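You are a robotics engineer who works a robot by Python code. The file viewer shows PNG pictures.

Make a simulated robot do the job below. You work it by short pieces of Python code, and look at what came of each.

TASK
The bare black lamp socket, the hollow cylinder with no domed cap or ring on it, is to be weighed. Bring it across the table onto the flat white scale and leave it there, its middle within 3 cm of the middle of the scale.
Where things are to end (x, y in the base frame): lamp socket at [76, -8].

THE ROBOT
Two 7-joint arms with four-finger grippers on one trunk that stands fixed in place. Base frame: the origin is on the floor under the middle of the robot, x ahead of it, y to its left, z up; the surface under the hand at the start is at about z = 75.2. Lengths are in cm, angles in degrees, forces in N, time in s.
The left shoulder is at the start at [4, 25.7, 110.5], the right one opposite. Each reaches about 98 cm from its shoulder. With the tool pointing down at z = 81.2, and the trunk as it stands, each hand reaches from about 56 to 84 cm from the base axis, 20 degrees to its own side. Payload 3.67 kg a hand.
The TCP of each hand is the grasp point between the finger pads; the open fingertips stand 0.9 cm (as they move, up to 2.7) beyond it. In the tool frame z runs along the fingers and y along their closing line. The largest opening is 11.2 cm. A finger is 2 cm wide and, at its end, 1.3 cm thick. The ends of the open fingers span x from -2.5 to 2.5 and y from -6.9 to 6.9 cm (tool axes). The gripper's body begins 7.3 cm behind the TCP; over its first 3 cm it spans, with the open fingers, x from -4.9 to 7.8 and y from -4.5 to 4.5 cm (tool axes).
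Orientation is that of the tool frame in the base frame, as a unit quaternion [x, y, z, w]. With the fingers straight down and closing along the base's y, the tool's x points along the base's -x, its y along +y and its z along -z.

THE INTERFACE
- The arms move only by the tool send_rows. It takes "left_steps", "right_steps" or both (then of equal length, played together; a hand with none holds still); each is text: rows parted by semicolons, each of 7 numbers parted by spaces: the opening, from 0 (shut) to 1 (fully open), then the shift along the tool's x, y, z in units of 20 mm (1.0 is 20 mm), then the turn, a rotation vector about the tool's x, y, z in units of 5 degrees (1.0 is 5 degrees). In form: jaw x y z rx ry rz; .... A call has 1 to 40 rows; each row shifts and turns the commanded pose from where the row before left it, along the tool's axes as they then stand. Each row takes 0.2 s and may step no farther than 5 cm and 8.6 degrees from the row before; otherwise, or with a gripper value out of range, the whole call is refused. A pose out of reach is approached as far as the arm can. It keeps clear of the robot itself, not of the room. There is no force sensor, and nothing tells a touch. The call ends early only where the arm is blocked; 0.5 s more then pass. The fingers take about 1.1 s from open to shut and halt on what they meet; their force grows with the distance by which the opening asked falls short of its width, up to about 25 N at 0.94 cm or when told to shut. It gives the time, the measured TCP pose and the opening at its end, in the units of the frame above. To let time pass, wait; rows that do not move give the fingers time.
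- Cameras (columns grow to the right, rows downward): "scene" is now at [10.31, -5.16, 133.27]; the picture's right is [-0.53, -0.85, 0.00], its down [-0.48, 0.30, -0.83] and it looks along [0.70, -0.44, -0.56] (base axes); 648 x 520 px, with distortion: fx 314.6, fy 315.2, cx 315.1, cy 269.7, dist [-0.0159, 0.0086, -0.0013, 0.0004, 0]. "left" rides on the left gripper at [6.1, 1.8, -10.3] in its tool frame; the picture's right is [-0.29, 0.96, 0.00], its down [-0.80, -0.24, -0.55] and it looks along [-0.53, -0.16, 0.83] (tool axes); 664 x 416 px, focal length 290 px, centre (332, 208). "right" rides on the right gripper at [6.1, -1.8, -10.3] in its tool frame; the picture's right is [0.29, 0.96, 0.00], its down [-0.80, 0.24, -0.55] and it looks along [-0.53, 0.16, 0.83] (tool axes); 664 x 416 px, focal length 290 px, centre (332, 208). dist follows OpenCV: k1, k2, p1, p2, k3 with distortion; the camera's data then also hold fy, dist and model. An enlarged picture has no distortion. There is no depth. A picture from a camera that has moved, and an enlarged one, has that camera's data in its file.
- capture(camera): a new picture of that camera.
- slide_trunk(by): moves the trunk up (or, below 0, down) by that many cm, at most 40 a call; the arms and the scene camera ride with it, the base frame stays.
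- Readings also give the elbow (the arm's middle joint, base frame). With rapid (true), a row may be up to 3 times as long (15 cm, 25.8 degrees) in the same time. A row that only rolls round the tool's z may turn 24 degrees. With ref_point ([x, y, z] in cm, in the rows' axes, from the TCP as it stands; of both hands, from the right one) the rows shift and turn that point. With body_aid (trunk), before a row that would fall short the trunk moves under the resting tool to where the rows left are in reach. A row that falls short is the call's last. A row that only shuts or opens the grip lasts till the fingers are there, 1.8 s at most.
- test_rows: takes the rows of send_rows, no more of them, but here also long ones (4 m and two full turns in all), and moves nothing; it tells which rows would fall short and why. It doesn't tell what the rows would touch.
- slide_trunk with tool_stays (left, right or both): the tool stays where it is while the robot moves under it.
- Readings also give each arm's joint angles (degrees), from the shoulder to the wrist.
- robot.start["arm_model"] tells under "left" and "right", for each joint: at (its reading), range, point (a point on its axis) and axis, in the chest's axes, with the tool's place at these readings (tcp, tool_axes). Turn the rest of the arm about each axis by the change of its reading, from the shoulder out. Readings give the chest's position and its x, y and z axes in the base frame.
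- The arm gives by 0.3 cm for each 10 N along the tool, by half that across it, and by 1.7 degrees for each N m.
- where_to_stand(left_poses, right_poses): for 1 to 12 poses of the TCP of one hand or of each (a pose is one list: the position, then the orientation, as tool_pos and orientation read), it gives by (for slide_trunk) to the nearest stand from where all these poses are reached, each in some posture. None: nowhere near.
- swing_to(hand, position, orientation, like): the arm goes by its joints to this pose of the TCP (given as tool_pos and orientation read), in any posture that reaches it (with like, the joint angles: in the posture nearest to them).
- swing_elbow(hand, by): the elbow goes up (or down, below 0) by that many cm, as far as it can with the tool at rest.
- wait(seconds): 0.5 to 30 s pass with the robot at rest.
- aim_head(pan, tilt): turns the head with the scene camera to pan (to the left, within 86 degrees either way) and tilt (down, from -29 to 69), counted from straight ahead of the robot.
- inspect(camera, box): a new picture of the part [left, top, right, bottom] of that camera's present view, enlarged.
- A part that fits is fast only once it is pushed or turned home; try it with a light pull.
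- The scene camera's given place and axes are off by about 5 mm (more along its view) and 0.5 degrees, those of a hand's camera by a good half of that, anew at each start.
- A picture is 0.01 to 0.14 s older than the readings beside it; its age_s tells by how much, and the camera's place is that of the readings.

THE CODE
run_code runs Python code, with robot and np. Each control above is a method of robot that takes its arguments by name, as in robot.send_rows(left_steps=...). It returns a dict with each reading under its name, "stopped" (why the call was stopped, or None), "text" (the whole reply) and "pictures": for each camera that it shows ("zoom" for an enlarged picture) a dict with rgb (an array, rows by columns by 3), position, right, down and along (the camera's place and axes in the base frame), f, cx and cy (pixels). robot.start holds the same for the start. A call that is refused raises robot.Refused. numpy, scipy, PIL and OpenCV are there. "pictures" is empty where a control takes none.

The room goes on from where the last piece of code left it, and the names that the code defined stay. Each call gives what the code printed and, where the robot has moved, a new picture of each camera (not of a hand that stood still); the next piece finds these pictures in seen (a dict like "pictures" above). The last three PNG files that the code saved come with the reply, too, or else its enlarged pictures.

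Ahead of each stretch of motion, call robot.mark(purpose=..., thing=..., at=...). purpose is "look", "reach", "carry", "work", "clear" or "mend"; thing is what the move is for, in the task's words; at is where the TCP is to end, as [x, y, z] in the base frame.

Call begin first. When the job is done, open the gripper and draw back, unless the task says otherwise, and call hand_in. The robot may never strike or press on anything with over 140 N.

Request:
begin()

```text
The code runs in /workdir/runs/start0.
t: 0.0
left_tool_pos: [50.07, -8.91, 106.27]
left_orientation: [0.0, 1.0, 0.001, 0.0]
left_width: 11.18
left_joint angles: [97.2, 8.5, -73.2, 85.0, -84.3, 108.2, -101.5]
left_elbow: [38.69, 27.68, 115.93]
right_tool_pos: [44.38, -54.49, 107.82]
right_orientation: [0.0, 1.0, 0.001, -0.002]
right_width: 11.21
right_joint angles: [11.3, 107.2, 3.5, 101.0, 109.7, -101.0, 11.7]
right_elbow: [5.23, -59.05, 121.2]
trunk travel left (down, up): [-22.5, 28.9]
chest position: [0.41, -0.26, 110.46]
chest axes: [[1.0, 0.0002, -0.004], [-0.0002, 1.0, 0.0025], [0.004, -0.0025, 1.0]]
head pan, tilt: [-31.9, 33.9]
at 0 s; pictures: scene, right, left
```

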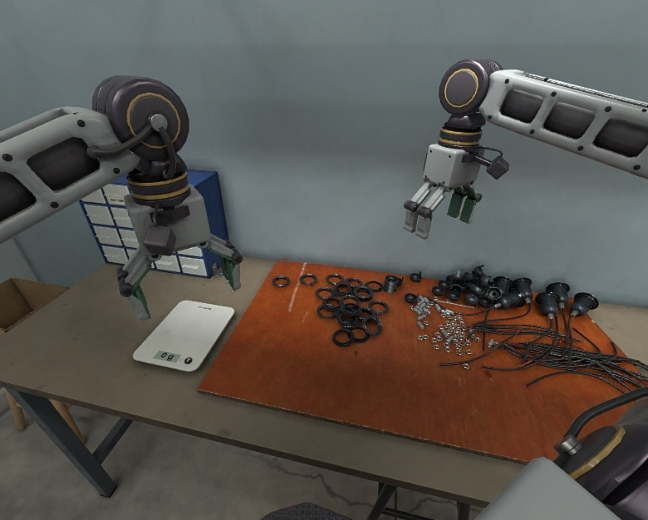

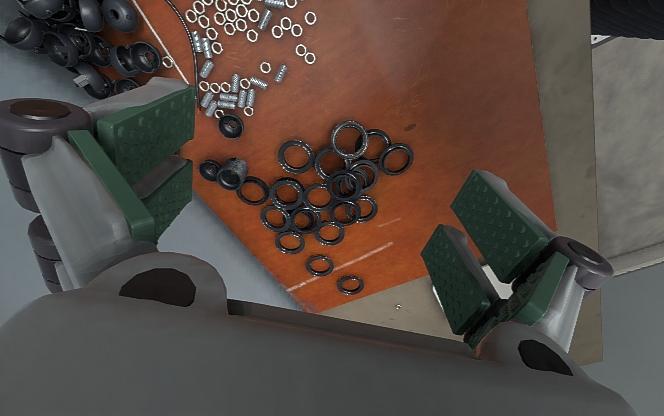

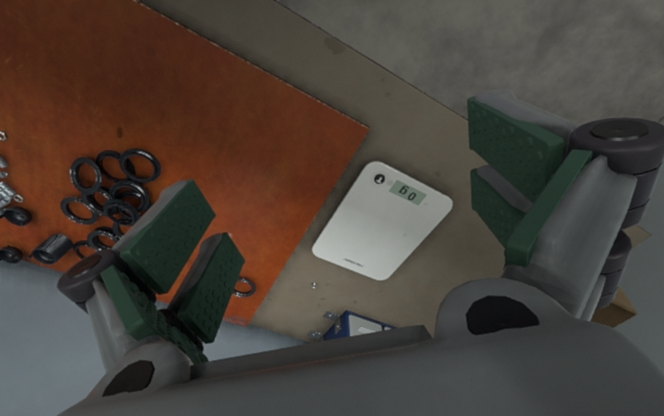

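```python
from PIL import Image
print(robot.start.keys())
for k,v in robot.start['pictures'].items():
    print(k,{a:b for a,b in v.items() if a!='rgb'})
z1=robot.inspect(camera='scene',box=[350,245,450,325])['pictures']['zoom']
z2=robot.inspect(camera='right',box=[175,110,305,210])['pictures']['zoom']
z3=robot.inspect(camera='left',box=[0,190,130,290])['pictures']['zoom']
for z in (z1,z2,z3): print({a:b for a,b in z.items() if a!='rgb'}, z['rgb'].shape)
print(robot.start['arm_model'])
```

```text
dict_keys(['stopped', 'text', 't', 'left_tool_pos', 'left_orientation', 'left_width', 'left_joint angles', 'left_elbow', 'right_tool_pos', 'right_orientation', 'right_width', 'right_joint angles', 'right_elbow', 'trunk travel left (down, up)', 'chest position', 'chest axes', 'head pan, tilt', 'pictures', 'arm_model'])
scene {'position': array([ 10.31,  -5.16, 133.27]), 'right': array([-0.5278, -0.8494,  0.    ]), 'down': array([-0.4774,  0.2966, -0.8271]), 'along': array([ 0.7025, -0.4365, -0.562 ]), 'f': 314.6, 'cx': 315.1, 'cy': 269.7, 'fy': 315.2, 'dist': array([-0.0159,  0.0086, -0.0013,  0.0004,  0.    ]), 'model': 'radial', 'age_s': 0.039}
right {'position': array([ 38.29, -56.38, 118.1 ]), 'right': array([-0.2896,  0.9571,  0.0019]), 'down': array([0.7987, 0.2406, 0.5516]), 'along': array([ 0.5275,  0.1612, -0.8341]), 'f': 289.9, 'cx': 332.0, 'cy': 208.0, 'age_s': 0.029}
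left {'position': array([ 43.89,  -7.04, 116.53]), 'right': array([2.874e-01, 9.578e-01, 4.000e-04]), 'down': array([ 0.7983, -0.2398,  0.5525]), 'along': array([ 0.5292, -0.1585, -0.8336]), 'f': 289.9, 'cx': 332.0, 'cy': 208.0, 'age_s': 0.038}
{'position': array([ 10.31,  -5.16, 133.27]), 'right': array([-0.5278, -0.8494,  0.    ]), 'down': array([-0.4774,  0.2966, -0.8271]), 'along': array([ 0.7025, -0.4365, -0.562 ]), 'f': 2030.9, 'cx': -225.6, 'cy': 160.2, 'age_s': 0.039} (520, 648, 3)
{'position': array([ 38.29, -56.38, 118.1 ]), 'right': array([-0.2896,  0.9571,  0.0019]), 'down': array([0.7987, 0.2406, 0.5516]), 'along': array([ 0.5275,  0.1612, -0.8341]), 'f': 1206.0, 'cx': 714.7, 'cy': 407.7, 'age_s': 0.029} (416, 664, 3)
{'position': array([ 43.89,  -7.04, 116.53]), 'right': array([2.874e-01, 9.578e-01, 4.000e-04]), 'down': array([ 0.7983, -0.2398,  0.5525]), 'along': array([ 0.5292, -0.1585, -0.8336]), 'f': 1206.0, 'cx': 1381.1, 'cy': 74.9, 'age_s': 0.038} (416, 664, 3)
{'left': {'at': [97.16, 8.47, -73.19, 85.03, -84.35, 108.18, -101.49], 'range': [[-66.0, 170.0], [-23.0, 147.0], [-147.0, 147.0], [2.0, 144.0], [-164.0, 164.0], [-115.0, 115.0], [-172.0, 172.0]], 'point': [[3.55, 18.38, 0.06], [3.55, 25.93, 0.04], [13.9, 27.48, 1.38], [38.36, 28.06, 5.49], [43.89, 16.91, 9.87], [48.98, -8.35, 18.48], [49.02, -8.37, 12.98]], 'axis': [[0.0, -1.0, 0.0025], [-0.1286, 0.0025, 0.9917], [-0.9809, -0.1477, -0.1268], [0.1653, -0.2883, -0.9431], [-0.1873, 0.9297, -0.3171], [0.9799, 0.1995, 0.0063], [-0.0073, 0.004, 1.0]], 'slides': [False, False, False, False, False, False, False], 'tcp': [49.14, -8.43, -3.67], 'tool_axes': [[-1.0, -0.0004, -0.0073], [-0.0004, 1.0, -0.004], [0.0073, -0.004, -1.0]]}, 'right': {'at': [11.33, 107.16, 3.48, 101.02, 109.68, -100.97, 11.72], 'range':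 [[-66.0, 170.0], [-23.0, 147.0], [-147.0, 147.0], [2.0, 144.0], [-164.0, 164.0], [-115.0, 115.0], [-172.0, 172.0]], 'point': [[3.55, -17.83, 0.15], [3.55, -25.38, 0.17], [2.93, -35.45, 3.24], [4.6, -58.88, 11.24], [17.28, -59.33, 14.84], [43.36, -53.88, 20.17], [43.4, -53.9, 14.67]], 'axis': [[0.0, -1.0, 0.0025], [-0.9797, -0.0005, -0.2003], [-0.0591, -0.9547, 0.2915], [-0.2505, 0.2968, 0.9215], [0.9598, 0.2007, 0.1963], [0.2036, -0.979, 0.0053], [0.0071, -0.004, -1.0]], 'slides': [False, False, False, False, False, False, False], 'tcp': [43.51, -53.97, -1.98], 'tool_axes': [[-1.0, -0.0006, -0.0071], [-0.0005, 1.0, -0.004], [0.0071, -0.004, -1.0]]}}
at 0 s; pictures: 002_zoom.png, 003_zoom.png, 004_zoom.png
```

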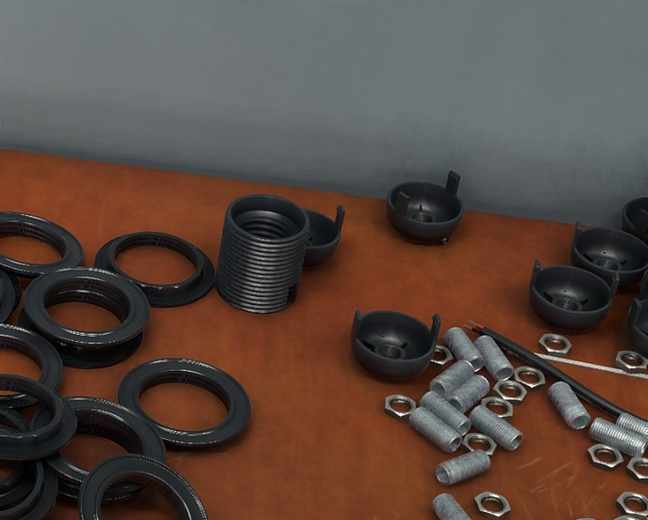

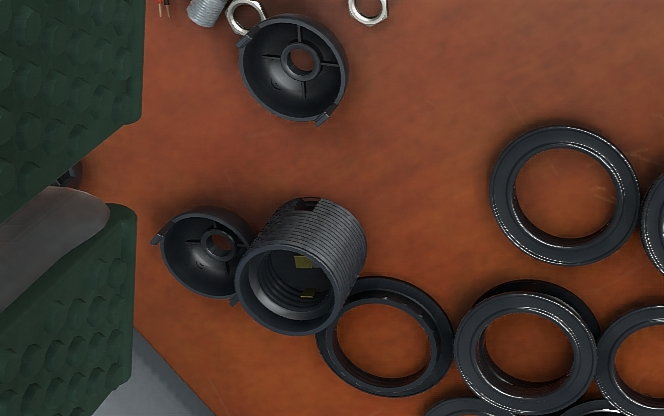

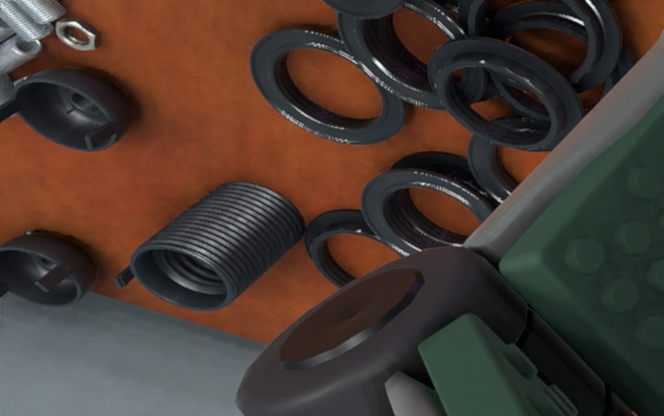

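```python
def ray(p,u,v):
    x=(u-p['cx'])/p['f']; y=(v-p['cy'])/p.get('fy',p['f'])
    if 'dist' in p:
        import cv2
        K=np.array([[p['f'],0,p['cx']],[0,p['fy'],p['cy']],[0,0,1]])
        x,y=cv2.undistortPoints(np.array([[[u,v]]],float),K,np.array(p['dist']))[0,0]
    d=p['along']+x*p['right']+y*p['down']
    return np.array(p['position'],float),d/np.linalg.norm(d)
def tri(*rs):
    A=np.zeros((3,3));b=np.zeros(3)
    for o,d in rs:
        M=np.eye(3)-np.outer(d,d);A+=M;b+=M@o
    X=np.linalg.solve(A,b)
    return X,[round(float(np.linalg.norm(np.cross(X-o,d))),2) for o,d in rs]
def onz(p,u,v,z):
    o,d=ray(p,u,v);return o+d*(z-o[2])/d[2]
def proj(p,X):
    d=np.array(X)-p['position'];z=d@p['along']
    return np.array([p['cx']+p['f']*(d@p['right'])/z,p['cy']+p.get('fy',p['f'])*(d@p['down'])/z])
np.set_printoptions(precision=2,suppress=True)
print('top',tri(ray(z1,267,219),ray(z2,288,290),ray(z3,181,277)))
print('top hands',tri(ray(z2,288,290),ray(z3,181,277)))
print('cap1 hole',tri(ray(z1,392,352),ray(z2,301,60),ray(z3,83,102)))
print('ring',tri(ray(z1,185,397),ray(z2,566,195),ray(z3,328,84)))
S=robot.start['pictures']
z4=robot.inspect(camera='scene',box=[115,280,255,390])['pictures']['zoom']
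z5=robot.inspect(camera='left',box=[290,145,480,295])['pictures']['zoom']
z6=robot.inspect(camera='scene',box=[290,240,490,400])['pictures']['zoom']
```

```text
top (array([ 62.97, -65.17,  78.55]), [0.56, 0.18, 0.47])
top hands (array([ 62.81, -65.26,  78.95]), [0.17, 0.17])
cap1 hole (array([ 55.65, -66.48,  75.11]), [0.52, 0.24, 0.47])
ring (array([ 57.94, -56.22,  75.19]), [0.38, 0.22, 0.31])
at 0 s; pictures: 005_zoom.png, 006_zoom.png, 007_zoom.png
```

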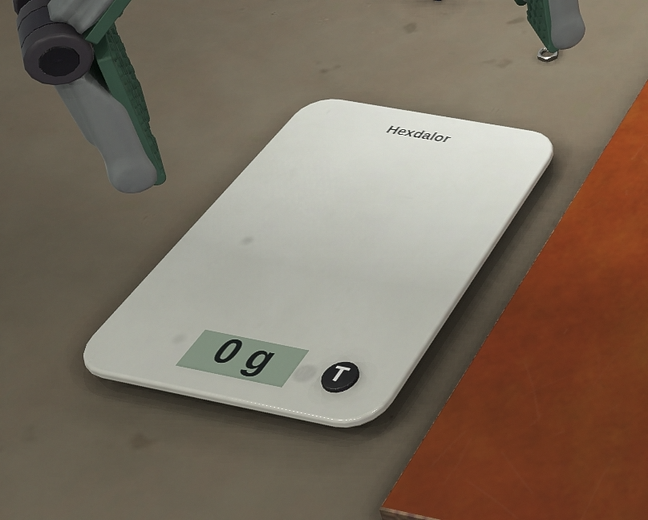

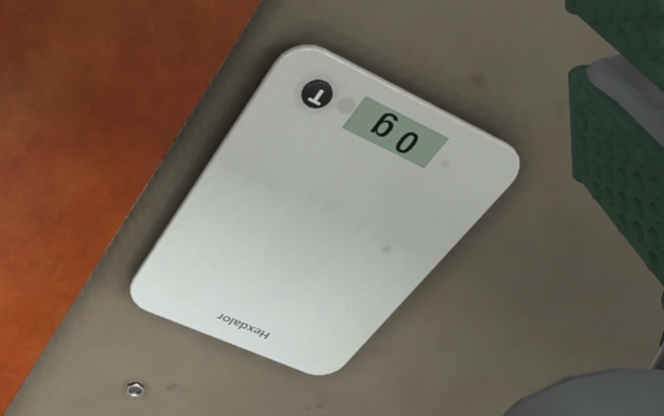

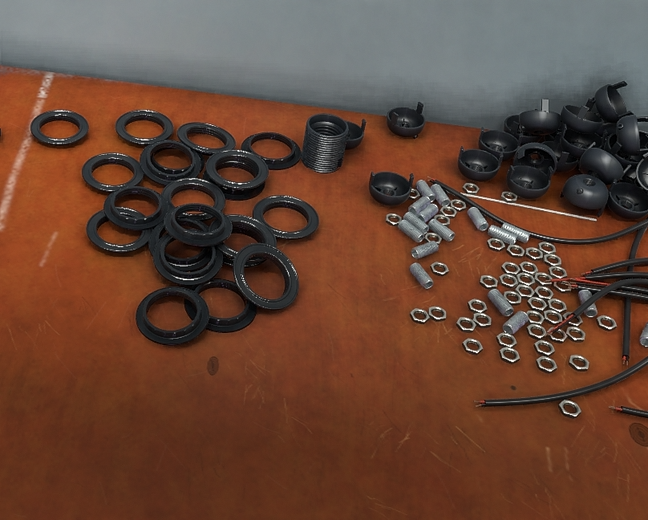

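```python
print('T',tri(ray(z4,340,376),ray(z5,317,93)))
print('spot',tri(ray(z4,247,240),ray(z5,386,248)))
print('hex',tri(ray(z4,418,134),ray(z5,244,326)))
print('disp',tri(ray(z4,205,330),ray(z5,426,168)),tri(ray(z4,308,351),ray(z5,342,127)),tri(ray(z4,283,387),ray(z5,364,96)),tri(ray(z4,176,364),ray(z5,448,138)))
print('nut',tri(ray(z4,547,55),ray(z5,135,389)))
for z in (75.0,75.5,76):
    c=[onz(z5,u,v,z) for u,v in [(298,36),(531,155),(335,383),(120,300)]]
    print(z,c,np.mean(c,0))
# socket rim
for zz,pts in ((z2,[(235,283),(341,297),(291,243),(286,335)]),(z3,[(130,268),(232,291)]),(z1,[(225,215),(310,222)])):
    print([onz(zz,u,v,78.9) for u,v in pts])
print('base', onz(z2,318,238,74.6), onz(z1,258,291,74.6))
print('cap2',tri(ray(z2,217,245),ray(z3,48,262)))
print('ring near',tri(ray(z1,155,265),ray(z2,385,338)))
for n,(u,v) in dict(cap2a=(160,238),cap2b=(235,300),cap2c=(205,252),cap1a=(240,30),cap1b=(322,120),cap1c=(293,70),ringc=(385,338),ring2=(528,350),ring3=(566,195)).items(): print(n,onz(z2,u,v,76.0))
# wall foot
print([onz(z1,u,v,74.6) for u,v in [(0,150),(300,187),(600,228)]])
print([onz(S['scene'],u,v,74.6) for u,v in [(277,260),(420,277),(198,391),(530,461),(240,256),(620,305)]])
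```

```text
T (array([67.29, -5.79, 74.52]), [0.16, 0.16])
spot (array([80.75, -3.65, 73.75]), [0.17, 0.17])
hex (array([ 84.71, -14.57,  73.92]), [0.25, 0.25])
disp (array([74.99, -0.32, 73.74]), [0.05, 0.05]) (array([70.3 , -4.78, 74.04]), [0.17, 0.17]) (array([68.61, -3.15, 73.99]), [0.15, 0.15]) (array([72.93,  1.27, 74.1 ]), [0.12, 0.12])
nut (array([ 88.86, -24.32,  73.59]), [0.36, 0.36])
75.0 [array([63.2 , -6.26, 75.  ]), array([74.94,  5.69, 75.  ]), array([91.39, -9.56, 75.  ]), array([ 78.91, -22.22,  75.  ])] [77.11 -8.09 75.  ]
75.5 [array([62.97, -6.27, 75.5 ]), array([74.57,  5.53, 75.5 ]), array([90.82, -9.53, 75.5 ]), array([ 78.49, -22.04,  75.5 ])] [76.71 -8.08 75.5 ]
76 [array([62.73, -6.28, 76.  ]), array([74.2 ,  5.38, 76.  ]), array([90.25, -9.5 , 76.  ]), array([ 78.07, -21.86,  76.  ])] [76.31 -8.06 76.  ]
[array([ 62.91, -67.12,  78.9 ]), array([ 62.37, -63.35,  78.9 ]), array([ 60.69, -65.34,  78.9 ]), array([ 64.59, -65.12,  78.9 ])]
[array([ 62.  , -67.13,  78.9 ]), array([ 64.29, -64.08,  78.9 ])]
[array([ 63.58, -62.57,  78.9 ]), array([ 61.13, -65.49,  78.9 ])]
base [ 62.62 -65.32  74.6 ] [ 62.38 -64.25  74.6 ]
cap2 (array([ 60.18, -67.26,  80.74]), [0.23, 0.23])
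ring near (array([ 67.07, -62.19,  73.83]), [0.12, 0.12])
cap2a [ 63.59 -70.81  76.  ]
cap2b [ 65.5  -67.86  76.  ]
cap2c [ 63.69 -69.13  76.  ]
cap1a [ 54.64 -68.53  76.  ]
cap1b [ 57.08 -65.44  76.  ]
cap1c [ 55.53 -66.63  76.  ]
ringc [ 65.52 -61.94  76.  ]
ring2 [ 64.41 -56.31  76.  ]
ring3 [ 57.38 -56.35  76.  ]
[array([ 78.28, -61.15,  74.6 ]), array([ 67.62, -71.97,  74.6 ]), array([ 57.28, -81.97,  74.6 ])]
[array([ 95.72, -42.64,  74.6 ]), array([ 62.3 , -77.14,  74.6 ]), array([57.87, -5.41, 74.6 ]), array([ 12.86, -51.23,  74.6 ]), array([105.03, -32.64,  74.6 ]), array([  22.22, -115.22,   74.6 ])]
at 0 s; pictures: none, as the robot has not moved
```

```python
za=robot.inspect(camera='scene',box=[345,240,453,327])['pictures']['zoom']
zb=robot.inspect(camera='right',box=[185,140,296,210])['pictures']['zoom']
zc=robot.inspect(camera='left',box=[0,205,111,275])['pictures']['zoom']
from scipy.spatial.transform import Rotation as R
def Rdown(yaw):  # yaw relative to the start orientation
    return R.from_euler('z',yaw,degrees=True)*R.from_quat([0,1,0,0])
for yaw in (-45,-60,-75):
  for yaw2 in (0,-30):
    print(yaw,yaw2,robot.where_to_stand(right_poses=[[62.8,-65.2,79]+list(Rdown(yaw).as_quat()),[62.8,-65.2,90]+list(Rdown(yaw).as_quat()),[76,-8,79]+list(Rdown(yaw2).as_quat()),[76,-8,88]+list(Rdown(yaw2).as_quat())])['text'])
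ims=[Image.fromarray(za['rgb']).crop((200,170,500,400)).resize((1200,920),Image.LANCZOS),Image.fromarray(zb['rgb']).crop((50,20,450,330)).resize((1200,930),Image.LANCZOS),Image.fromarray(zc['rgb']).crop((0,100,400,350)).resize((1200,750),Image.LANCZOS)]
for i,im in enumerate(ims): im.save(f'a{i}.png')
```

```text
-45 0 by: None
-45 -30 by: None
-60 0 by: None
-60 -30 by: None
-75 0 by: None
-75 -30 by: None
at 0 s; pictures: scene, a0.png, a1.png, a2.png
```

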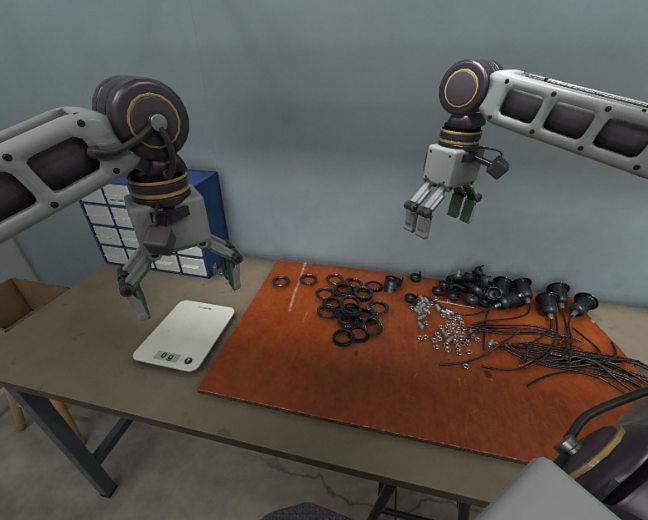

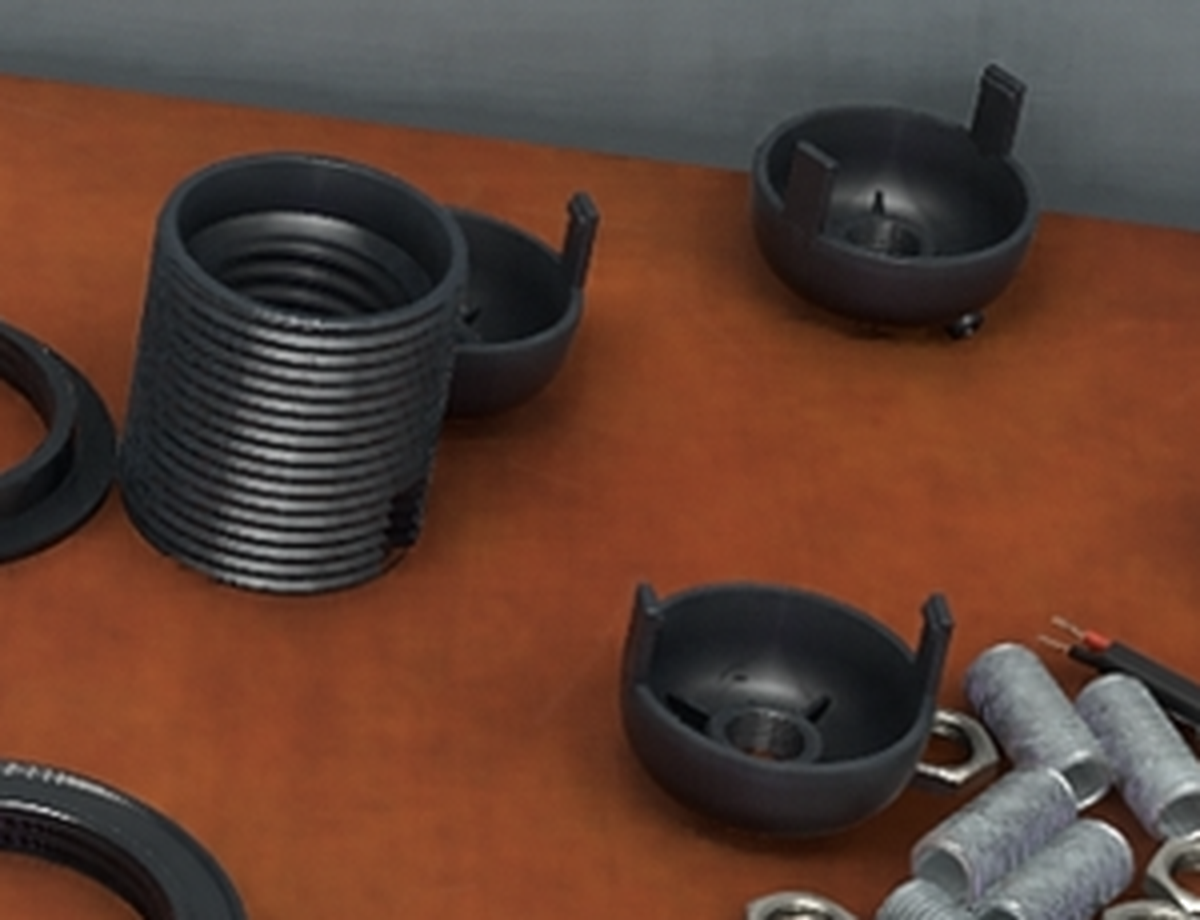

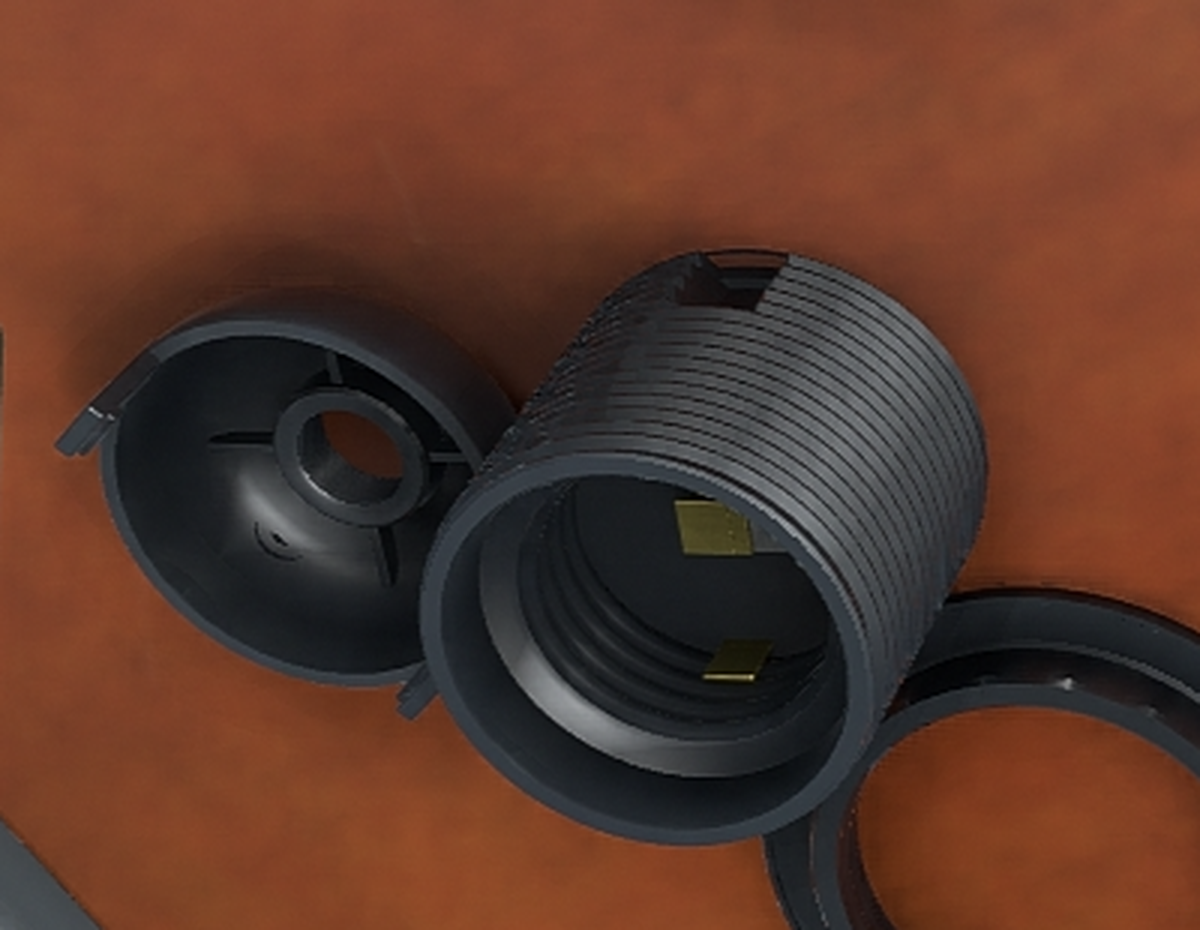

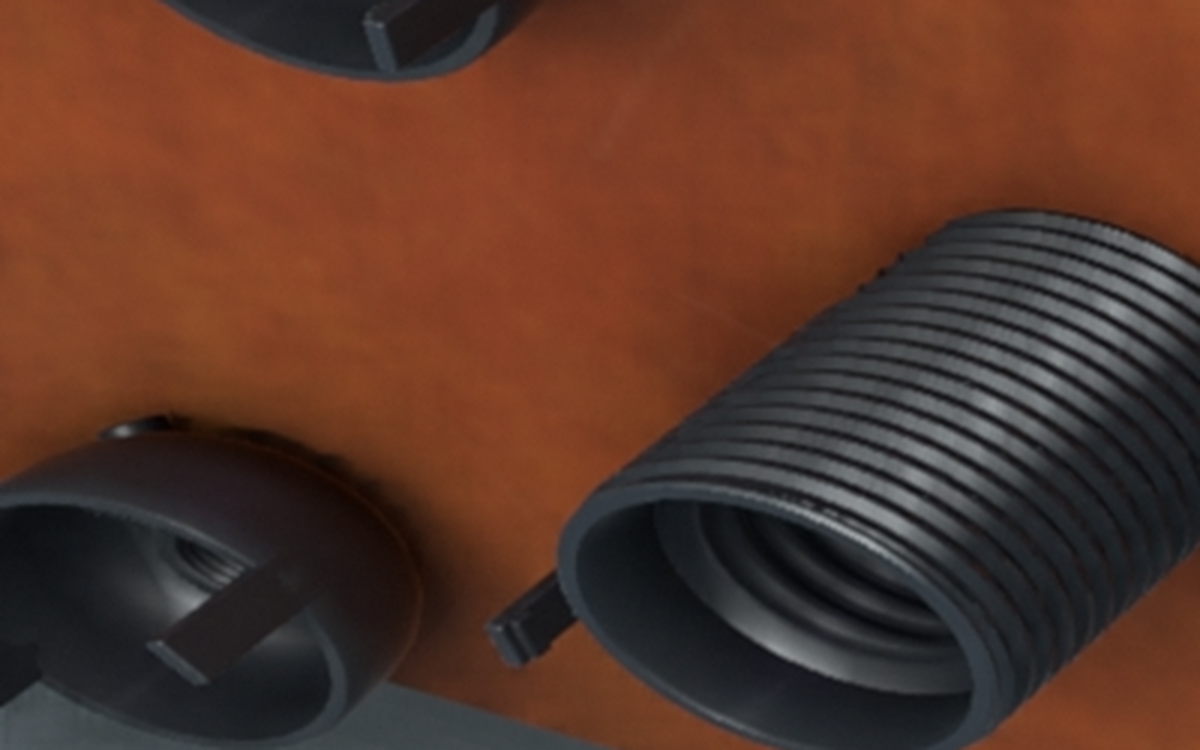

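```python
def sub(p,x0,y0,s):
    q=dict(p); q['f']=p['f']*s; q['cx']=(p['cx']-x0+0.5)*s-0.5; q['cy']=(p['cy']-y0+0.5)*s-0.5; return q
A0=sub(za,200,170,4);A1=sub(zb,50,20,3);A2=sub(zc,0,100,3)
print('top',tri(ray(A0,313,240),ray(A1,646,648),ray(A2,782,622)))
print('cap2 prong',tri(ray(A0,584,203),ray(A1,72,440),ray(A2,505,642)))
print('cap1 prong',tri(ray(A0,648,595),ray(A2,378,42)))
for z in (78.6,79,79.4): print(z,onz(A0,313,240,z),onz(A1,646,648,z),onz(A2,782,622,z))
AM=robot.start['arm_model']['right']
CP=np.array(robot.start['chest position']);CA=np.array(robot.start['chest axes']).T
def fk(q,dz=0,AM=AM,full=False):
    T=np.eye(4);pts=[]
    for i in range(7):
        a=np.array(AM['axis'][i]);a/=np.linalg.norm(a);p=np.array(AM['point'][i])
        pts.append(T[:3,:3]@p+T[:3,3])
        Rm=R.from_rotvec(a*np.radians(q[i]-AM['at'][i])).as_matrix()
        M=np.eye(4);M[:3,:3]=Rm;M[:3,3]=p-Rm@p;T=T@M
    pos=CA@(T[:3,:3]@np.array(AM['tcp'])+T[:3,3])+CP+[0,0,dz]
    Rt=CA@T[:3,:3]@np.array(AM['tool_axes']).T
    if full: return pos,Rt,[CA@p+CP+[0,0,dz] for p in pts]
    return pos,Rt
print(fk(AM['at'],full=True))
from scipy.optimize import least_squares
lo,hi=np.array(AM['range']).T
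def ik(p,Rr,q0=None,dz=0):
    q0=np.array(AM['at'] if q0 is None else q0,float)
    def f(q):
        a,b=fk(q,dz);return np.r_[a-p,np.degrees((R.from_matrix(b)*Rr.inv()).as_rotvec())*0.5,(q-q0)*0.001]
    s=least_squares(f,np.clip(q0,lo+1.1,hi-1.1),bounds=(lo+1,hi-1));return s.x,np.linalg.norm(s.fun[:6])
def Rl(yaw,lean,az):
    # fingers point down and outward along azimuth az by lean
    ax=np.array([np.sin(np.radians(az)),-np.cos(np.radians(az)),0])
    return R.from_rotvec(ax*np.radians(lean))*Rdown(yaw)
for dz in (0,-8):
  for lean in (0,5,10,15,20,30):
    a=ik(np.array([62.8,-65.2,79]),Rl(-50,lean,-50),dz=dz);b=ik(np.array([76,-8,79]),Rl(0,lean,0),dz=dz)
    print(dz,lean,a[0].round(0),round(a[1],2),b[0].round(0),round(b[1],2))
```

```text
top (array([ 63.  , -65.22,  78.54]), [0.5, 0.19, 0.44])
cap2 prong (array([ 63.24, -70.52,  77.02]), [0.57, 0.19, 0.43])
cap1 prong (array([ 56.4 , -64.09,  77.86]), [0.4, 0.4])
78.6 [ 62.7  -64.42  78.6 ] [ 62.83 -65.34  78.6 ] [ 63.21 -65.93  78.6 ]
79 [ 62.31 -63.99  79.  ] [ 62.58 -65.25  79.  ] [ 63.   -65.31  79.  ]
79.4 [ 61.93 -63.55  79.4 ] [ 62.33 -65.16  79.4 ] [ 62.8  -64.69  79.4 ]
(array([ 43.92, -54.22, 108.17]), array([[-1., -0.,  0.],
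       [-0.,  1., -0.],
       [-0., -0., -1.]]), [array([  3.96, -18.09, 110.55]), array([  3.97, -25.64, 110.55]), array([  3.36, -35.72, 113.6 ]), array([  5.07, -59.17, 121.53]), array([ 17.76, -59.62, 125.08]), array([ 43.86, -54.18, 130.32]), array([ 43.88, -54.19, 124.82])])
0 0 [ 56.  51. -35.  47.  56. -95.  34.] 0.0 [-65. 146.  49.  90. 111. -48.  45.] 16.23
0 5 [ 51.  54. -33.  55.  55. -92.  38.] 0.0 [-65. 146.  48.  91. 106. -46.  48.] 15.27
0 10 [ 47.  56. -31.  61.  53. -89.  41.] 0.0 [-65. 146.  48.  93. 101. -43.  51.] 14.39
0 15 [ 42.  58. -29.  67.  51. -86.  45.] 0.0 [-65. 146.  48.  94.  96. -41.  56.] 13.59
0 20 [ 38.  59. -27.  72.  48. -82.  48.] 0.0 [-65. 146.  47.  95.  89. -39.  61.] 12.89
0 30 [ 30.  61. -24.  80.  40. -77.  55.] 0.0 [-65. 146.  46.  98.  74. -36.  73.] 11.8
-8 0 [  62.   53.  -34.   50.   56. -102.   35.] 0.0 [-65. 146.  56.  87. 111. -58.  44.] 14.01
-8 5 [  58.   55.  -32.   57.   55. -100.   38.] 0.0 [-65. 146.  56.  88. 107. -55.  46.] 12.96
-8 10 [ 53.  57. -30.  64.  53. -97.  41.] 0.0 [-65. 146.  56.  89. 103. -52.  49.] 11.97
-8 15 [ 49.  59. -28.  70.  51. -94.  44.] 0.0 [-65. 146.  55.  91.  98. -50.  53.] 11.05
-8 20 [ 45.  61. -27.  75.  49. -90.  47.] 0.0 [-65. 146.  55.  92.  92. -48.  57.] 10.21
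-8 30 [ 36.  64. -24.  83.  43. -84.  53.] 0.0 [-65. 146.  54.  95.  79. -44.  67.] 8.82
at 0 s; pictures: none, as the robot has not moved
```

```python
from scipy.spatial.transform import Slerp
def follow(poses,q0,dz=0,n=8):
    q=np.array(q0,float);out=[]
    for (p0,r0),(p1,r1) in zip(poses[:-1],poses[1:]):
        sl=Slerp([0,1],R.concatenate([r0,r1]))
        for t in np.linspace(0,1,n+1)[1:]:
            q,e=ik(np.array(p0)*(1-t)+np.array(p1)*t,sl(t),q,dz)
        out.append((q.round(0),round(e,2),fk(q,dz,full=True)[2][3].round(0)))
    return out
p0,R0=fk(AM['at']);R0=R.from_matrix(R0)
for lean in (0,5,10,15,20,25):
    Rg=Rl(-50,lean,-50)
    for turn in (45,60):
        Rp=R.from_euler('z',turn,degrees=True)*Rg
        o=follow([(p0,R0),([62.8,-65.2,79],Rg),([62,-64,88],Rg),([75,-8,86],Rp),([76,-8,78.5],Rp)],AM['at'])
        print(lean,turn,o[1:])
for lean in (0,5,10,15,20):
    Rg=Rl(-50,lean,-50);Rp=R.from_euler('z',55,degrees=True)*Rg
    print(lean,robot.where_to_stand(right_poses=[[62.8,-65.2,79]+list(Rg.as_quat())])['text'],robot.where_to_stand(right_poses=[[76,-8,78.5]+list(Rp.as_quat()),[75,-8,86]+list(Rp.as_quat())])['text'])
```

```text
0 45 [(array([-54., 143.,  -4.,  55., 161., -65.,  25.]), np.float64(0.0), array([ 28., -47., 124.])), (array([-65., 146.,  55.,  88., 111., -57.,  50.]), np.float64(13.61), array([ 33., -43., 122.])), (array([-65., 146.,  48.,  91., 111., -48.,  50.]), np.float64(16.4), array([ 33., -43., 121.]))]
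0 60 [(array([-54., 143.,  -4.,  55., 161., -65.,  25.]), np.float64(0.0), array([ 28., -47., 124.])), (array([-65., 146.,  55.,  88., 111., -57.,  35.]), np.float64(13.61), array([ 33., -43., 122.])), (array([-65., 146.,  48.,  91., 111., -48.,  35.]), np.float64(16.4), array([ 33., -43., 121.]))]
5 45 [(array([-51., 133.,  10.,  62., 137., -62.,  36.]), np.float64(0.0), array([ 25., -51., 124.])), (array([-65., 146.,  55.,  89., 106., -55.,  52.]), np.float64(12.66), array([ 33., -43., 122.])), (array([-65., 146.,  48.,  92., 106., -46.,  53.]), np.float64(15.53), array([ 33., -43., 121.]))]
5 60 [(array([-51., 133.,  10.,  62., 137., -62.,  36.]), np.float64(0.0), array([ 25., -51., 124.])), (array([-65., 146.,  55.,  89., 108., -54.,  37.]), np.float64(12.44), array([ 33., -43., 122.])), (array([-65., 146.,  48.,  92., 107., -45.,  37.]), np.float64(15.33), array([ 33., -43., 121.]))]
10 45 [(array([-49., 126.,  20.,  68., 118., -62.,  46.]), np.float64(0.0), array([ 22., -54., 122.])), (array([-65., 146.,  55.,  91., 102., -52.,  56.]), np.float64(11.77), array([ 33., -43., 122.])), (array([-65., 146.,  48.,  93., 100., -43.,  57.]), np.float64(14.73), array([ 33., -43., 121.]))]
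10 60 [(array([-49., 126.,  20.,  68., 118., -62.,  46.]), np.float64(0.0), array([ 22., -54., 122.])), (array([-65., 146.,  55.,  90., 104., -51.,  39.]), np.float64(11.32), array([ 33., -43., 122.])), (array([-65., 146.,  47.,  93., 103., -42.,  40.]), np.float64(14.32), array([ 33., -43., 121.]))]
15 45 [(array([-46., 124.,  18.,  74., 111., -58.,  52.]), np.float64(0.0), array([ 21., -54., 123.])), (array([-65., 146.,  55.,  92.,  96., -50.,  59.]), np.float64(10.96), array([ 33., -43., 122.])), (array([-65., 146.,  48.,  94.,  94., -41.,  61.]), np.float64(14.01), array([ 33., -43., 121.]))]
15 60 [(array([-46., 124.,  18.,  74., 111., -58.,  52.]), np.float64(0.0), array([ 21., -54., 123.])), (array([-65., 146.,  54.,  91., 100., -48.,  42.]), np.float64(10.27), array([ 33., -43., 122.])), (array([-65., 146.,  47.,  94.,  98., -39.,  44.]), np.float64(13.39), array([ 33., -43., 121.]))]
20 45 [(array([-43., 123.,  16.,  78., 104., -55.,  58.]), np.float64(0.0), array([ 20., -55., 123.])), (array([-65., 146.,  55.,  94.,  90., -48.,  64.]), np.float64(10.24), array([ 33., -43., 122.])), (array([-65., 146.,  47.,  96.,  88., -40.,  67.]), np.float64(13.4), array([ 33., -43., 121.]))]
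20 60 [(array([-43., 123.,  16.,  78., 104., -55.,  58.]), np.float64(0.0), array([ 20., -55., 123.])), (array([-65., 146.,  54.,  93.,  95., -45.,  46.]), np.float64(9.3), array([ 33., -43., 122.])), (array([-65., 146.,  46.,  95.,  92., -36.,  49.]), np.float64(12.55), array([ 33., -43., 121.]))]
25 45 [(array([-41., 122.,  15.,  83.,  95., -52.,  65.]), np.float64(0.0), array([ 19., -55., 123.])), (array([-65., 146.,  54.,  95.,  84., -47.,  68.]), np.float64(9.62), array([ 33., -43., 122.])), (array([-65., 146.,  47.,  97.,  80., -38.,  72.]), np.float64(12.89), array([ 33., -43., 121.]))]
25 60 [(array([-41., 122.,  15.,  83.,  95., -52.,  65.]), np.float64(0.0), array([ 19., -55., 123.])), (array([-65., 146.,  53.,  94.,  89., -42.,  51.]), np.float64(8.42), array([ 33., -43., 122.])), (array([-65., 146.,  46.,  96.,  85., -33.,  55.]), np.float64(11.82), array([ 33., -43., 121.]))]
0 by: 0.0 by: None
5 by: -10.0 by: None
10 by: -10.0 by: 0.0
15 by: -10.0 by: 0.0
20 by: -10.0 by: 0.0
at 0 s; pictures: scene
```

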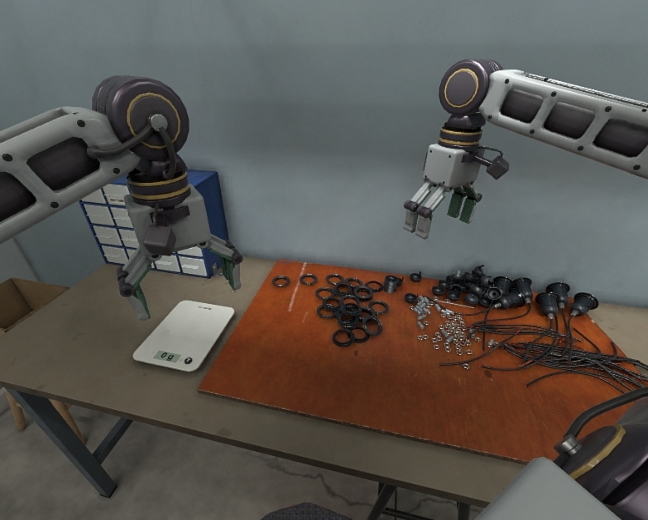

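```python
def rows_from(poses,jaws):
    out=[]
    for (p0,r0),(p1,r1),j in zip(poses[:-1],poses[1:],jaws):
        d=r0.inv().apply(np.array(p1,float)-np.array(p0,float))/2
        w=np.degrees((r0.inv()*r1).as_rotvec())/5
        out.append(' '.join(f'{x:.4f}' for x in [j,*d,*w]))
    return '; '.join(out)
def seg(a,b,n):
    sl=Slerp([0,1],R.concatenate([a[1],b[1]]))
    return [(np.array(a[0])*(1-t)+np.array(b[0])*t,sl(t)) for t in np.linspace(0,1,n+1)[1:]]
cur=(np.array(robot.start['right_tool_pos']),R.from_quat(robot.start['right_orientation']))
for lean in (10,14,18):
  for yaw,yaw2 in ((-58,5),(-58,15)):
    Rg=Rl(yaw,lean,yaw);Rp=Rl(yaw2,lean,yaw2)
    W=[cur,([61.8,-63.6,88],Rg),([62.7,-65.2,79],Rg),([62,-63,87],Rg),([75,-8,85],Rp),([76,-8,79],Rp),([73,-8,90],Rp)]
    P=[cur]
    for a,b,n in zip(W[:-1],W[1:],(9,3,3,14,3,3)): P+=seg(a,b,n)
    r=robot.test_rows(right_steps=rows_from(P,[0.6]*99))
    print(lean,yaw,yaw2,r['text'])
```

```text
10 -58 5 right hand would fall short: row 25, 26, 27, 28, 29, 30, 31, 32 (row 25: joint 1, 2 at its end (1 is at the shoulder); short by 3.0 cm and 3.0 degrees; another posture of the arm reaches the last pose; with body_aid the robot looks for a place from which the rows are in reach)
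10 -58 15 right hand would fall short: row 25, 26, 27, 28, 29, 30, 31, 32 (row 25: joint 1, 2 at its end (1 is at the shoulder); short by 2.5 cm and 3.0 degrees; another posture of the arm reaches the last pose; with body_aid the robot looks for a place from which the rows are in reach)
14 -58 5 right hand would fall short: row 25, 26, 27, 28, 29, 30, 31, 32 (row 25: joint 1, 2 at its end (1 is at the shoulder); short by 1.1 cm and 1.0 degrees; another posture of the arm reaches the last pose; with body_aid the robot looks for a place from which the rows are in reach)
14 -58 15 right hand would fall short: row 25, 26, 27, 28, 29, 30, 31, 32 (row 25: joint 1, 2 at its end (1 is at the shoulder); short by 0.6 cm and 1.0 degrees; another posture of the arm reaches the last pose; with body_aid the robot looks for a place from which the rows are in reach)
18 -58 5 right hand would fall short: row 26, 27, 28, 29, 30, 31, 32 (row 26: joint 1, 2 at its end (1 is at the shoulder); short by 4.1 cm and 4.0 degrees; another posture of the arm reaches the last pose; with body_aid the robot looks for a place from which the rows are in reach)
18 -58 15 right hand would fall short: row 26, 27, 28, 29, 30, 31, 32 (row 26: joint 1, 2 at its end (1 is at the shoulder); short by 3.2 cm and 4.0 degrees; another posture of the arm reaches the last pose; with body_aid the robot looks for a place from which the rows are in reach)
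at 0 s; pictures: scene
```

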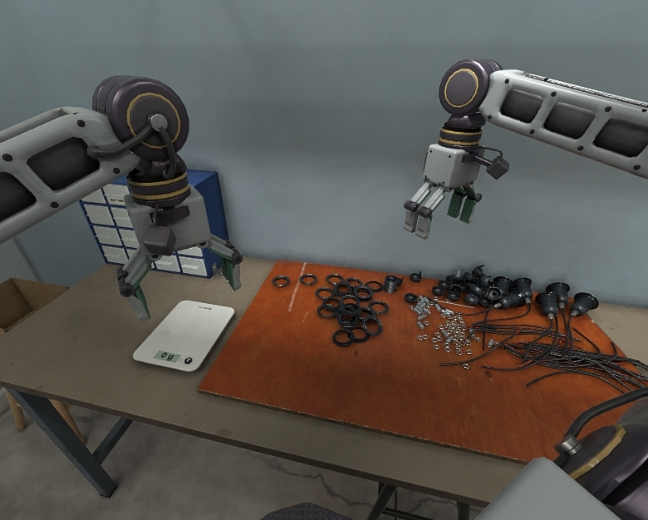

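```python
wn=np.array([1,-1,0])/np.sqrt(2); wd=139.0/np.sqrt(2)
print('wall pts',[ (onz(za,u,v,74.6)) for u,v in [(200,188),(500,227)]], [onz(A1,u,v,74.6) for u,v in [(0,818),(103,928)]],[onz(A2,u,v,74.6) for u,v in [(390,683),(610,748)]])
handpts=np.array([[x,y,0.9] for x in(-2.5,2.5) for y in(-6.9,6.9)]+[[x,y,z] for x in(-4.9,7.8) for y in(-4.5,4.5) for z in (-7.3,-12)]+[[x,y,-22] for x in(-5,5) for y in(-5,5)])
lean=14;yaw=-58
Rg=Rl(yaw,lean,yaw);G=np.array([62.7,-65.25,79.0])
pre=G-Rg.apply([0,0,1])*10
print(pre)
Lp=[np.array([50+x,-8.9+y,z]) for x in(-2.5,2.5) for y in(-6.9,) for z in (105.4,109,112)]+[np.array([50+x,-13.4,z]) for x in (-7.8,4.9) for z in (113.6,120)]
def segd(P,a,b):
    t=np.clip((P-a)@(b-a)/((b-a)@(b-a)),0,1);return np.linalg.norm(P-a-t*(b-a))
for like in ([50,55,-33,58,55,-92,40],[40,65,-15,70,65,-90,45],[45,45,-40,70,40,-95,45],[55,70,-35,70,75,-90,40]):
    q,e=ik(pre,Rg,like)
    print('q',q.round(0),e,'elbow',fk(q,full=True)[2][3])
    s=[]
    for t in np.linspace(0,1,11):
        p,Rt=fk(np.array(AM['at'])*(1-t)+q*t);H=p+handpts@Rt.T
        s.append((p.round(0).tolist(),round(float(wd-(H@wn).max()),1)))
    print(s)
    for yaw2 in (5,15):
        Rp=Rl(yaw2,lean,yaw2)
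        o=follow([(pre,Rg),(G,Rg),([62,-63,87],Rg),([74.5,-9,85],Rp),([76,-8,78.5],Rp)],q)
        for qq,e,el in o[2:]:
            pts=fk(qq,full=True)[2]
            print('   ',yaw2,qq,e,el,'left dist',round(min(segd(P,pts[3],pts[5]) for P in Lp),1))
```

```text
wall pts [array([ 71.72, -67.85,  74.6 ]), array([ 60.43, -79.03,  74.6 ])] [array([ 68.99, -72.03,  74.6 ]), array([ 69.98, -71.02,  74.6 ])] [array([ 64.73, -77.02,  74.6 ]), array([ 66.21, -75.52,  74.6 ])]
[ 61.42 -63.2   88.7 ]
q [ 49.  61. -30.  74.  53. -98.  55.] 0.00010081989017787087 elbow [ 19.77 -55.61 100.66]
[([44.0, -54.0, 108.0], 21.9), ([45.0, -57.0, 107.0], 19.6), ([46.0, -60.0, 105.0], 17.2), ([47.0, -63.0, 103.0], 15.2), ([48.0, -64.0, 100.0], 13.5), ([50.0, -65.0, 98.0], 12.0), ([52.0, -66.0, 95.0], 10.8), ([54.0, -66.0, 93.0], 9.7), ([56.0, -66.0, 91.0], 8.3), ([59.0, -65.0, 90.0], 7.1), ([61.0, -63.0, 89.0], 6.0)]
    5 [ 66.  13. -53.  64.  47. -93.  32.] 0.0 [ 37. -31.  98.] left dist 4.3
    5 [ 64.  10. -55.  55.  45. -85.  29.] 0.0 [ 36. -29.  97.] left dist 7.7
    15 [ 66.  14. -53.  64.  50. -91.  21.] 0.0 [ 36. -32.  98.] left dist 5.0
    15 [ 64.  11. -55.  55.  48. -84.  19.] 0.0 [ 36. -30.  97.] left dist 8.1
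q [  47.   59.  -26.   74.   50. -100.   54.] 7.955125152250422e-05 elbow [ 20.07 -55.09  99.65]
[([44.0, -54.0, 108.0], 21.9), ([45.0, -57.0, 107.0], 19.6), ([46.0, -60.0, 105.0], 17.2), ([47.0, -63.0, 103.0], 15.1), ([49.0, -64.0, 100.0], 13.4), ([50.0, -66.0, 98.0], 11.9), ([52.0, -66.0, 96.0], 10.7), ([54.0, -66.0, 93.0], 9.7), ([56.0, -66.0, 91.0], 8.2), ([59.0, -65.0, 90.0], 7.1), ([61.0, -63.0, 89.0], 6.0)]
    5 [ 65.  13. -50.  64.  45. -94.  31.] 0.0 [ 36. -31.  98.] left dist 4.8
    5 [ 63.   9. -52.  55.  43. -86.  29.] 0.0 [ 36. -29.  96.] left dist 7.6
    15 [ 65.  13. -50.  64.  47. -92.  20.] 0.0 [ 36. -31.  98.] left dist 4.8
    15 [ 63.  10. -52.  55.  45. -85.  18.] 0.0 [ 36. -29.  96.] left dist 8.0
q [  47.   59.  -25.   74.   50. -100.   54.] 8.372064324049747e-05 elbow [ 20.16 -54.95  99.39]
[([44.0, -54.0, 108.0], 21.9), ([45.0, -57.0, 107.0], 19.5), ([46.0, -60.0, 105.0], 17.2), ([47.0, -63.0, 103.0], 15.1), ([49.0, -64.0, 100.0], 13.3), ([50.0, -66.0, 98.0], 11.9), ([52.0, -66.0, 96.0], 10.6), ([54.0, -66.0, 93.0], 9.6), ([56.0, -66.0, 91.0], 8.2), ([59.0, -65.0, 90.0], 7.1), ([61.0, -63.0, 89.0], 6.0)]
    5 [ 65.  12. -50.  64.  44. -94.  30.] 0.0 [ 36. -31.  98.] left dist 4.2
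    5 [ 63.   9. -52.  55.  42. -86.  28.] 0.0 [ 36. -28.  96.] left dist 7.6
    15 [ 65.  13. -50.  64.  47. -93.  20.] 0.0 [ 36. -31.  98.] left dist 4.8
    15 [ 63.  10. -52.  55.  45. -85.  18.] 0.0 [ 36. -29.  96.] left dist 8.0
q [ 56.  65. -42.  74.  60. -94.  58.] 7.157635579000127e-05 elbow [ 19.18 -56.61 103.11]
[([44.0, -54.0, 108.0], 21.9), ([45.0, -57.0, 106.0], 19.6), ([46.0, -60.0, 104.0], 17.3), ([47.0, -62.0, 102.0], 15.4), ([48.0, -64.0, 100.0], 13.7), ([50.0, -65.0, 97.0], 12.3), ([52.0, -66.0, 95.0], 11.1), ([54.0, -66.0, 93.0], 10.0), ([56.0, -65.0, 91.0], 8.5), ([59.0, -64.0, 89.0], 7.2), ([61.0, -63.0, 89.0], 6.0)]
    5 [ 70.  16. -60.  64.  53. -90.  34.] 0.0 [ 37. -32. 100.] left dist 4.8
    5 [ 67.  12. -62.  55.  51. -83.  31.] 0.0 [ 37. -30.  98.] left dist 7.4
    15 [ 70.  17. -60.  64.  56. -89.  23.] 0.0 [ 37. -33. 100.] left dist 5.5
    15 [ 67.  12. -62.  55.  54. -82.  21.] 0.0 [ 37. -30.  98.] left dist 7.4
at 0 s; pictures: none, as the robot has not moved
```

```python
robot.mark(purpose='reach',thing='bare black lamp socket',at=[62.7,-65.25,79.0])
r=robot.swing_to(hand='right',position=pre.tolist(),orientation=Rg.as_quat().tolist(),like=[50,62,-32,74,54,-97,55])
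print(r['text'])
```

```text
t: 4.3
left_tool_pos: [50.05, -8.93, 106.28]
left_orientation: [0.0, 1.0, 0.001, -0.001]
left_width: 11.18
left_joint angles: [97.2, 8.4, -73.1, 85.1, -84.3, 108.3, -101.4]
left_elbow: [38.69, 27.68, 115.93]
right_tool_pos: [61.35, -63.12, 88.64]
right_orientation: [0.483, 0.867, -0.058, 0.106]
right_width: 11.21
right_joint angles: [48.0, 61.4, -28.2, 76.0, 53.2, -99.0, 55.9]
right_elbow: [19.54, -55.65, 100.43]
trunk travel left (down, up): [-22.5, 28.9]
chest position: [0.4, -0.33, 110.41]
chest axes: [[1.0, 0.0, -0.0047], [0.0, 1.0, 0.0025], [0.0047, -0.0025, 1.0]]
head pan, tilt: [-31.9, 33.9]
at 4 s; pictures: scene, right
```

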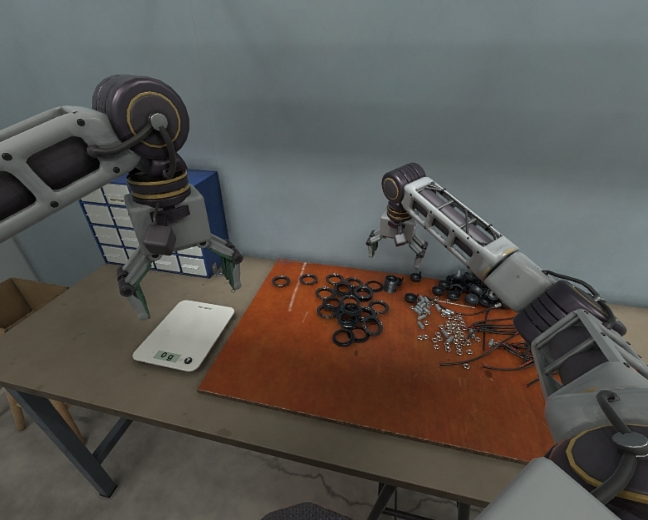

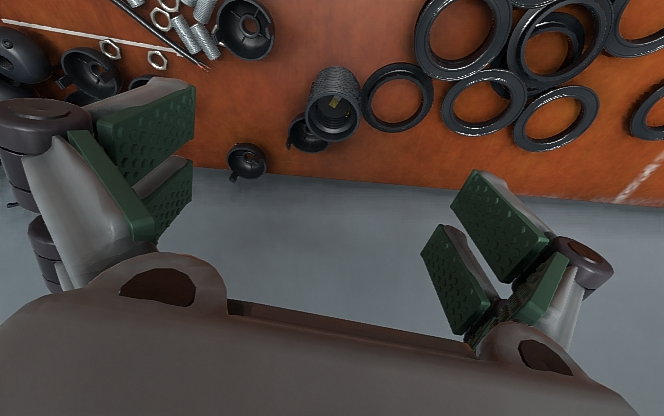

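```python
zd=robot.inspect(camera='right',box=[255,50,431,160])['pictures']['zoom']
print({a:b for a,b in zd.items() if a!='rgb'})
from PIL import ImageDraw
def drawcirc(im,p,c,rad,col):
    d=ImageDraw.Draw(im)
    for a in np.linspace(0,2*np.pi,48,endpoint=False):
        u,v=proj(p,np.array(c)+[rad*np.cos(a),rad*np.sin(a),0]);d.ellipse([u-1.5,v-1.5,u+1.5,v+1.5],fill=col)
B=sub(zd,100,30,2.5)
im=Image.fromarray(zd['rgb']).crop((100,30,580,410)).resize((1200,950),Image.LANCZOS)
drawcirc(im,B,[62.65,-65.27,78.9],1.9,'red');drawcirc(im,B,[62.65,-65.27,74.55],1.9,'yellow')
im.save('b0.png')
```

```text
{'position': array([ 55.38, -57.11,  97.34]), 'right': array([ 0.67,  0.74, -0.07]), 'down': array([ 0.54, -0.42,  0.73]), 'along': array([ 0.51, -0.52, -0.68]), 'f': 1093.7, 'cx': 290.5, 'cy': 596.6, 'age_s': 0.033}
at 4 s; pictures: b0.png
```

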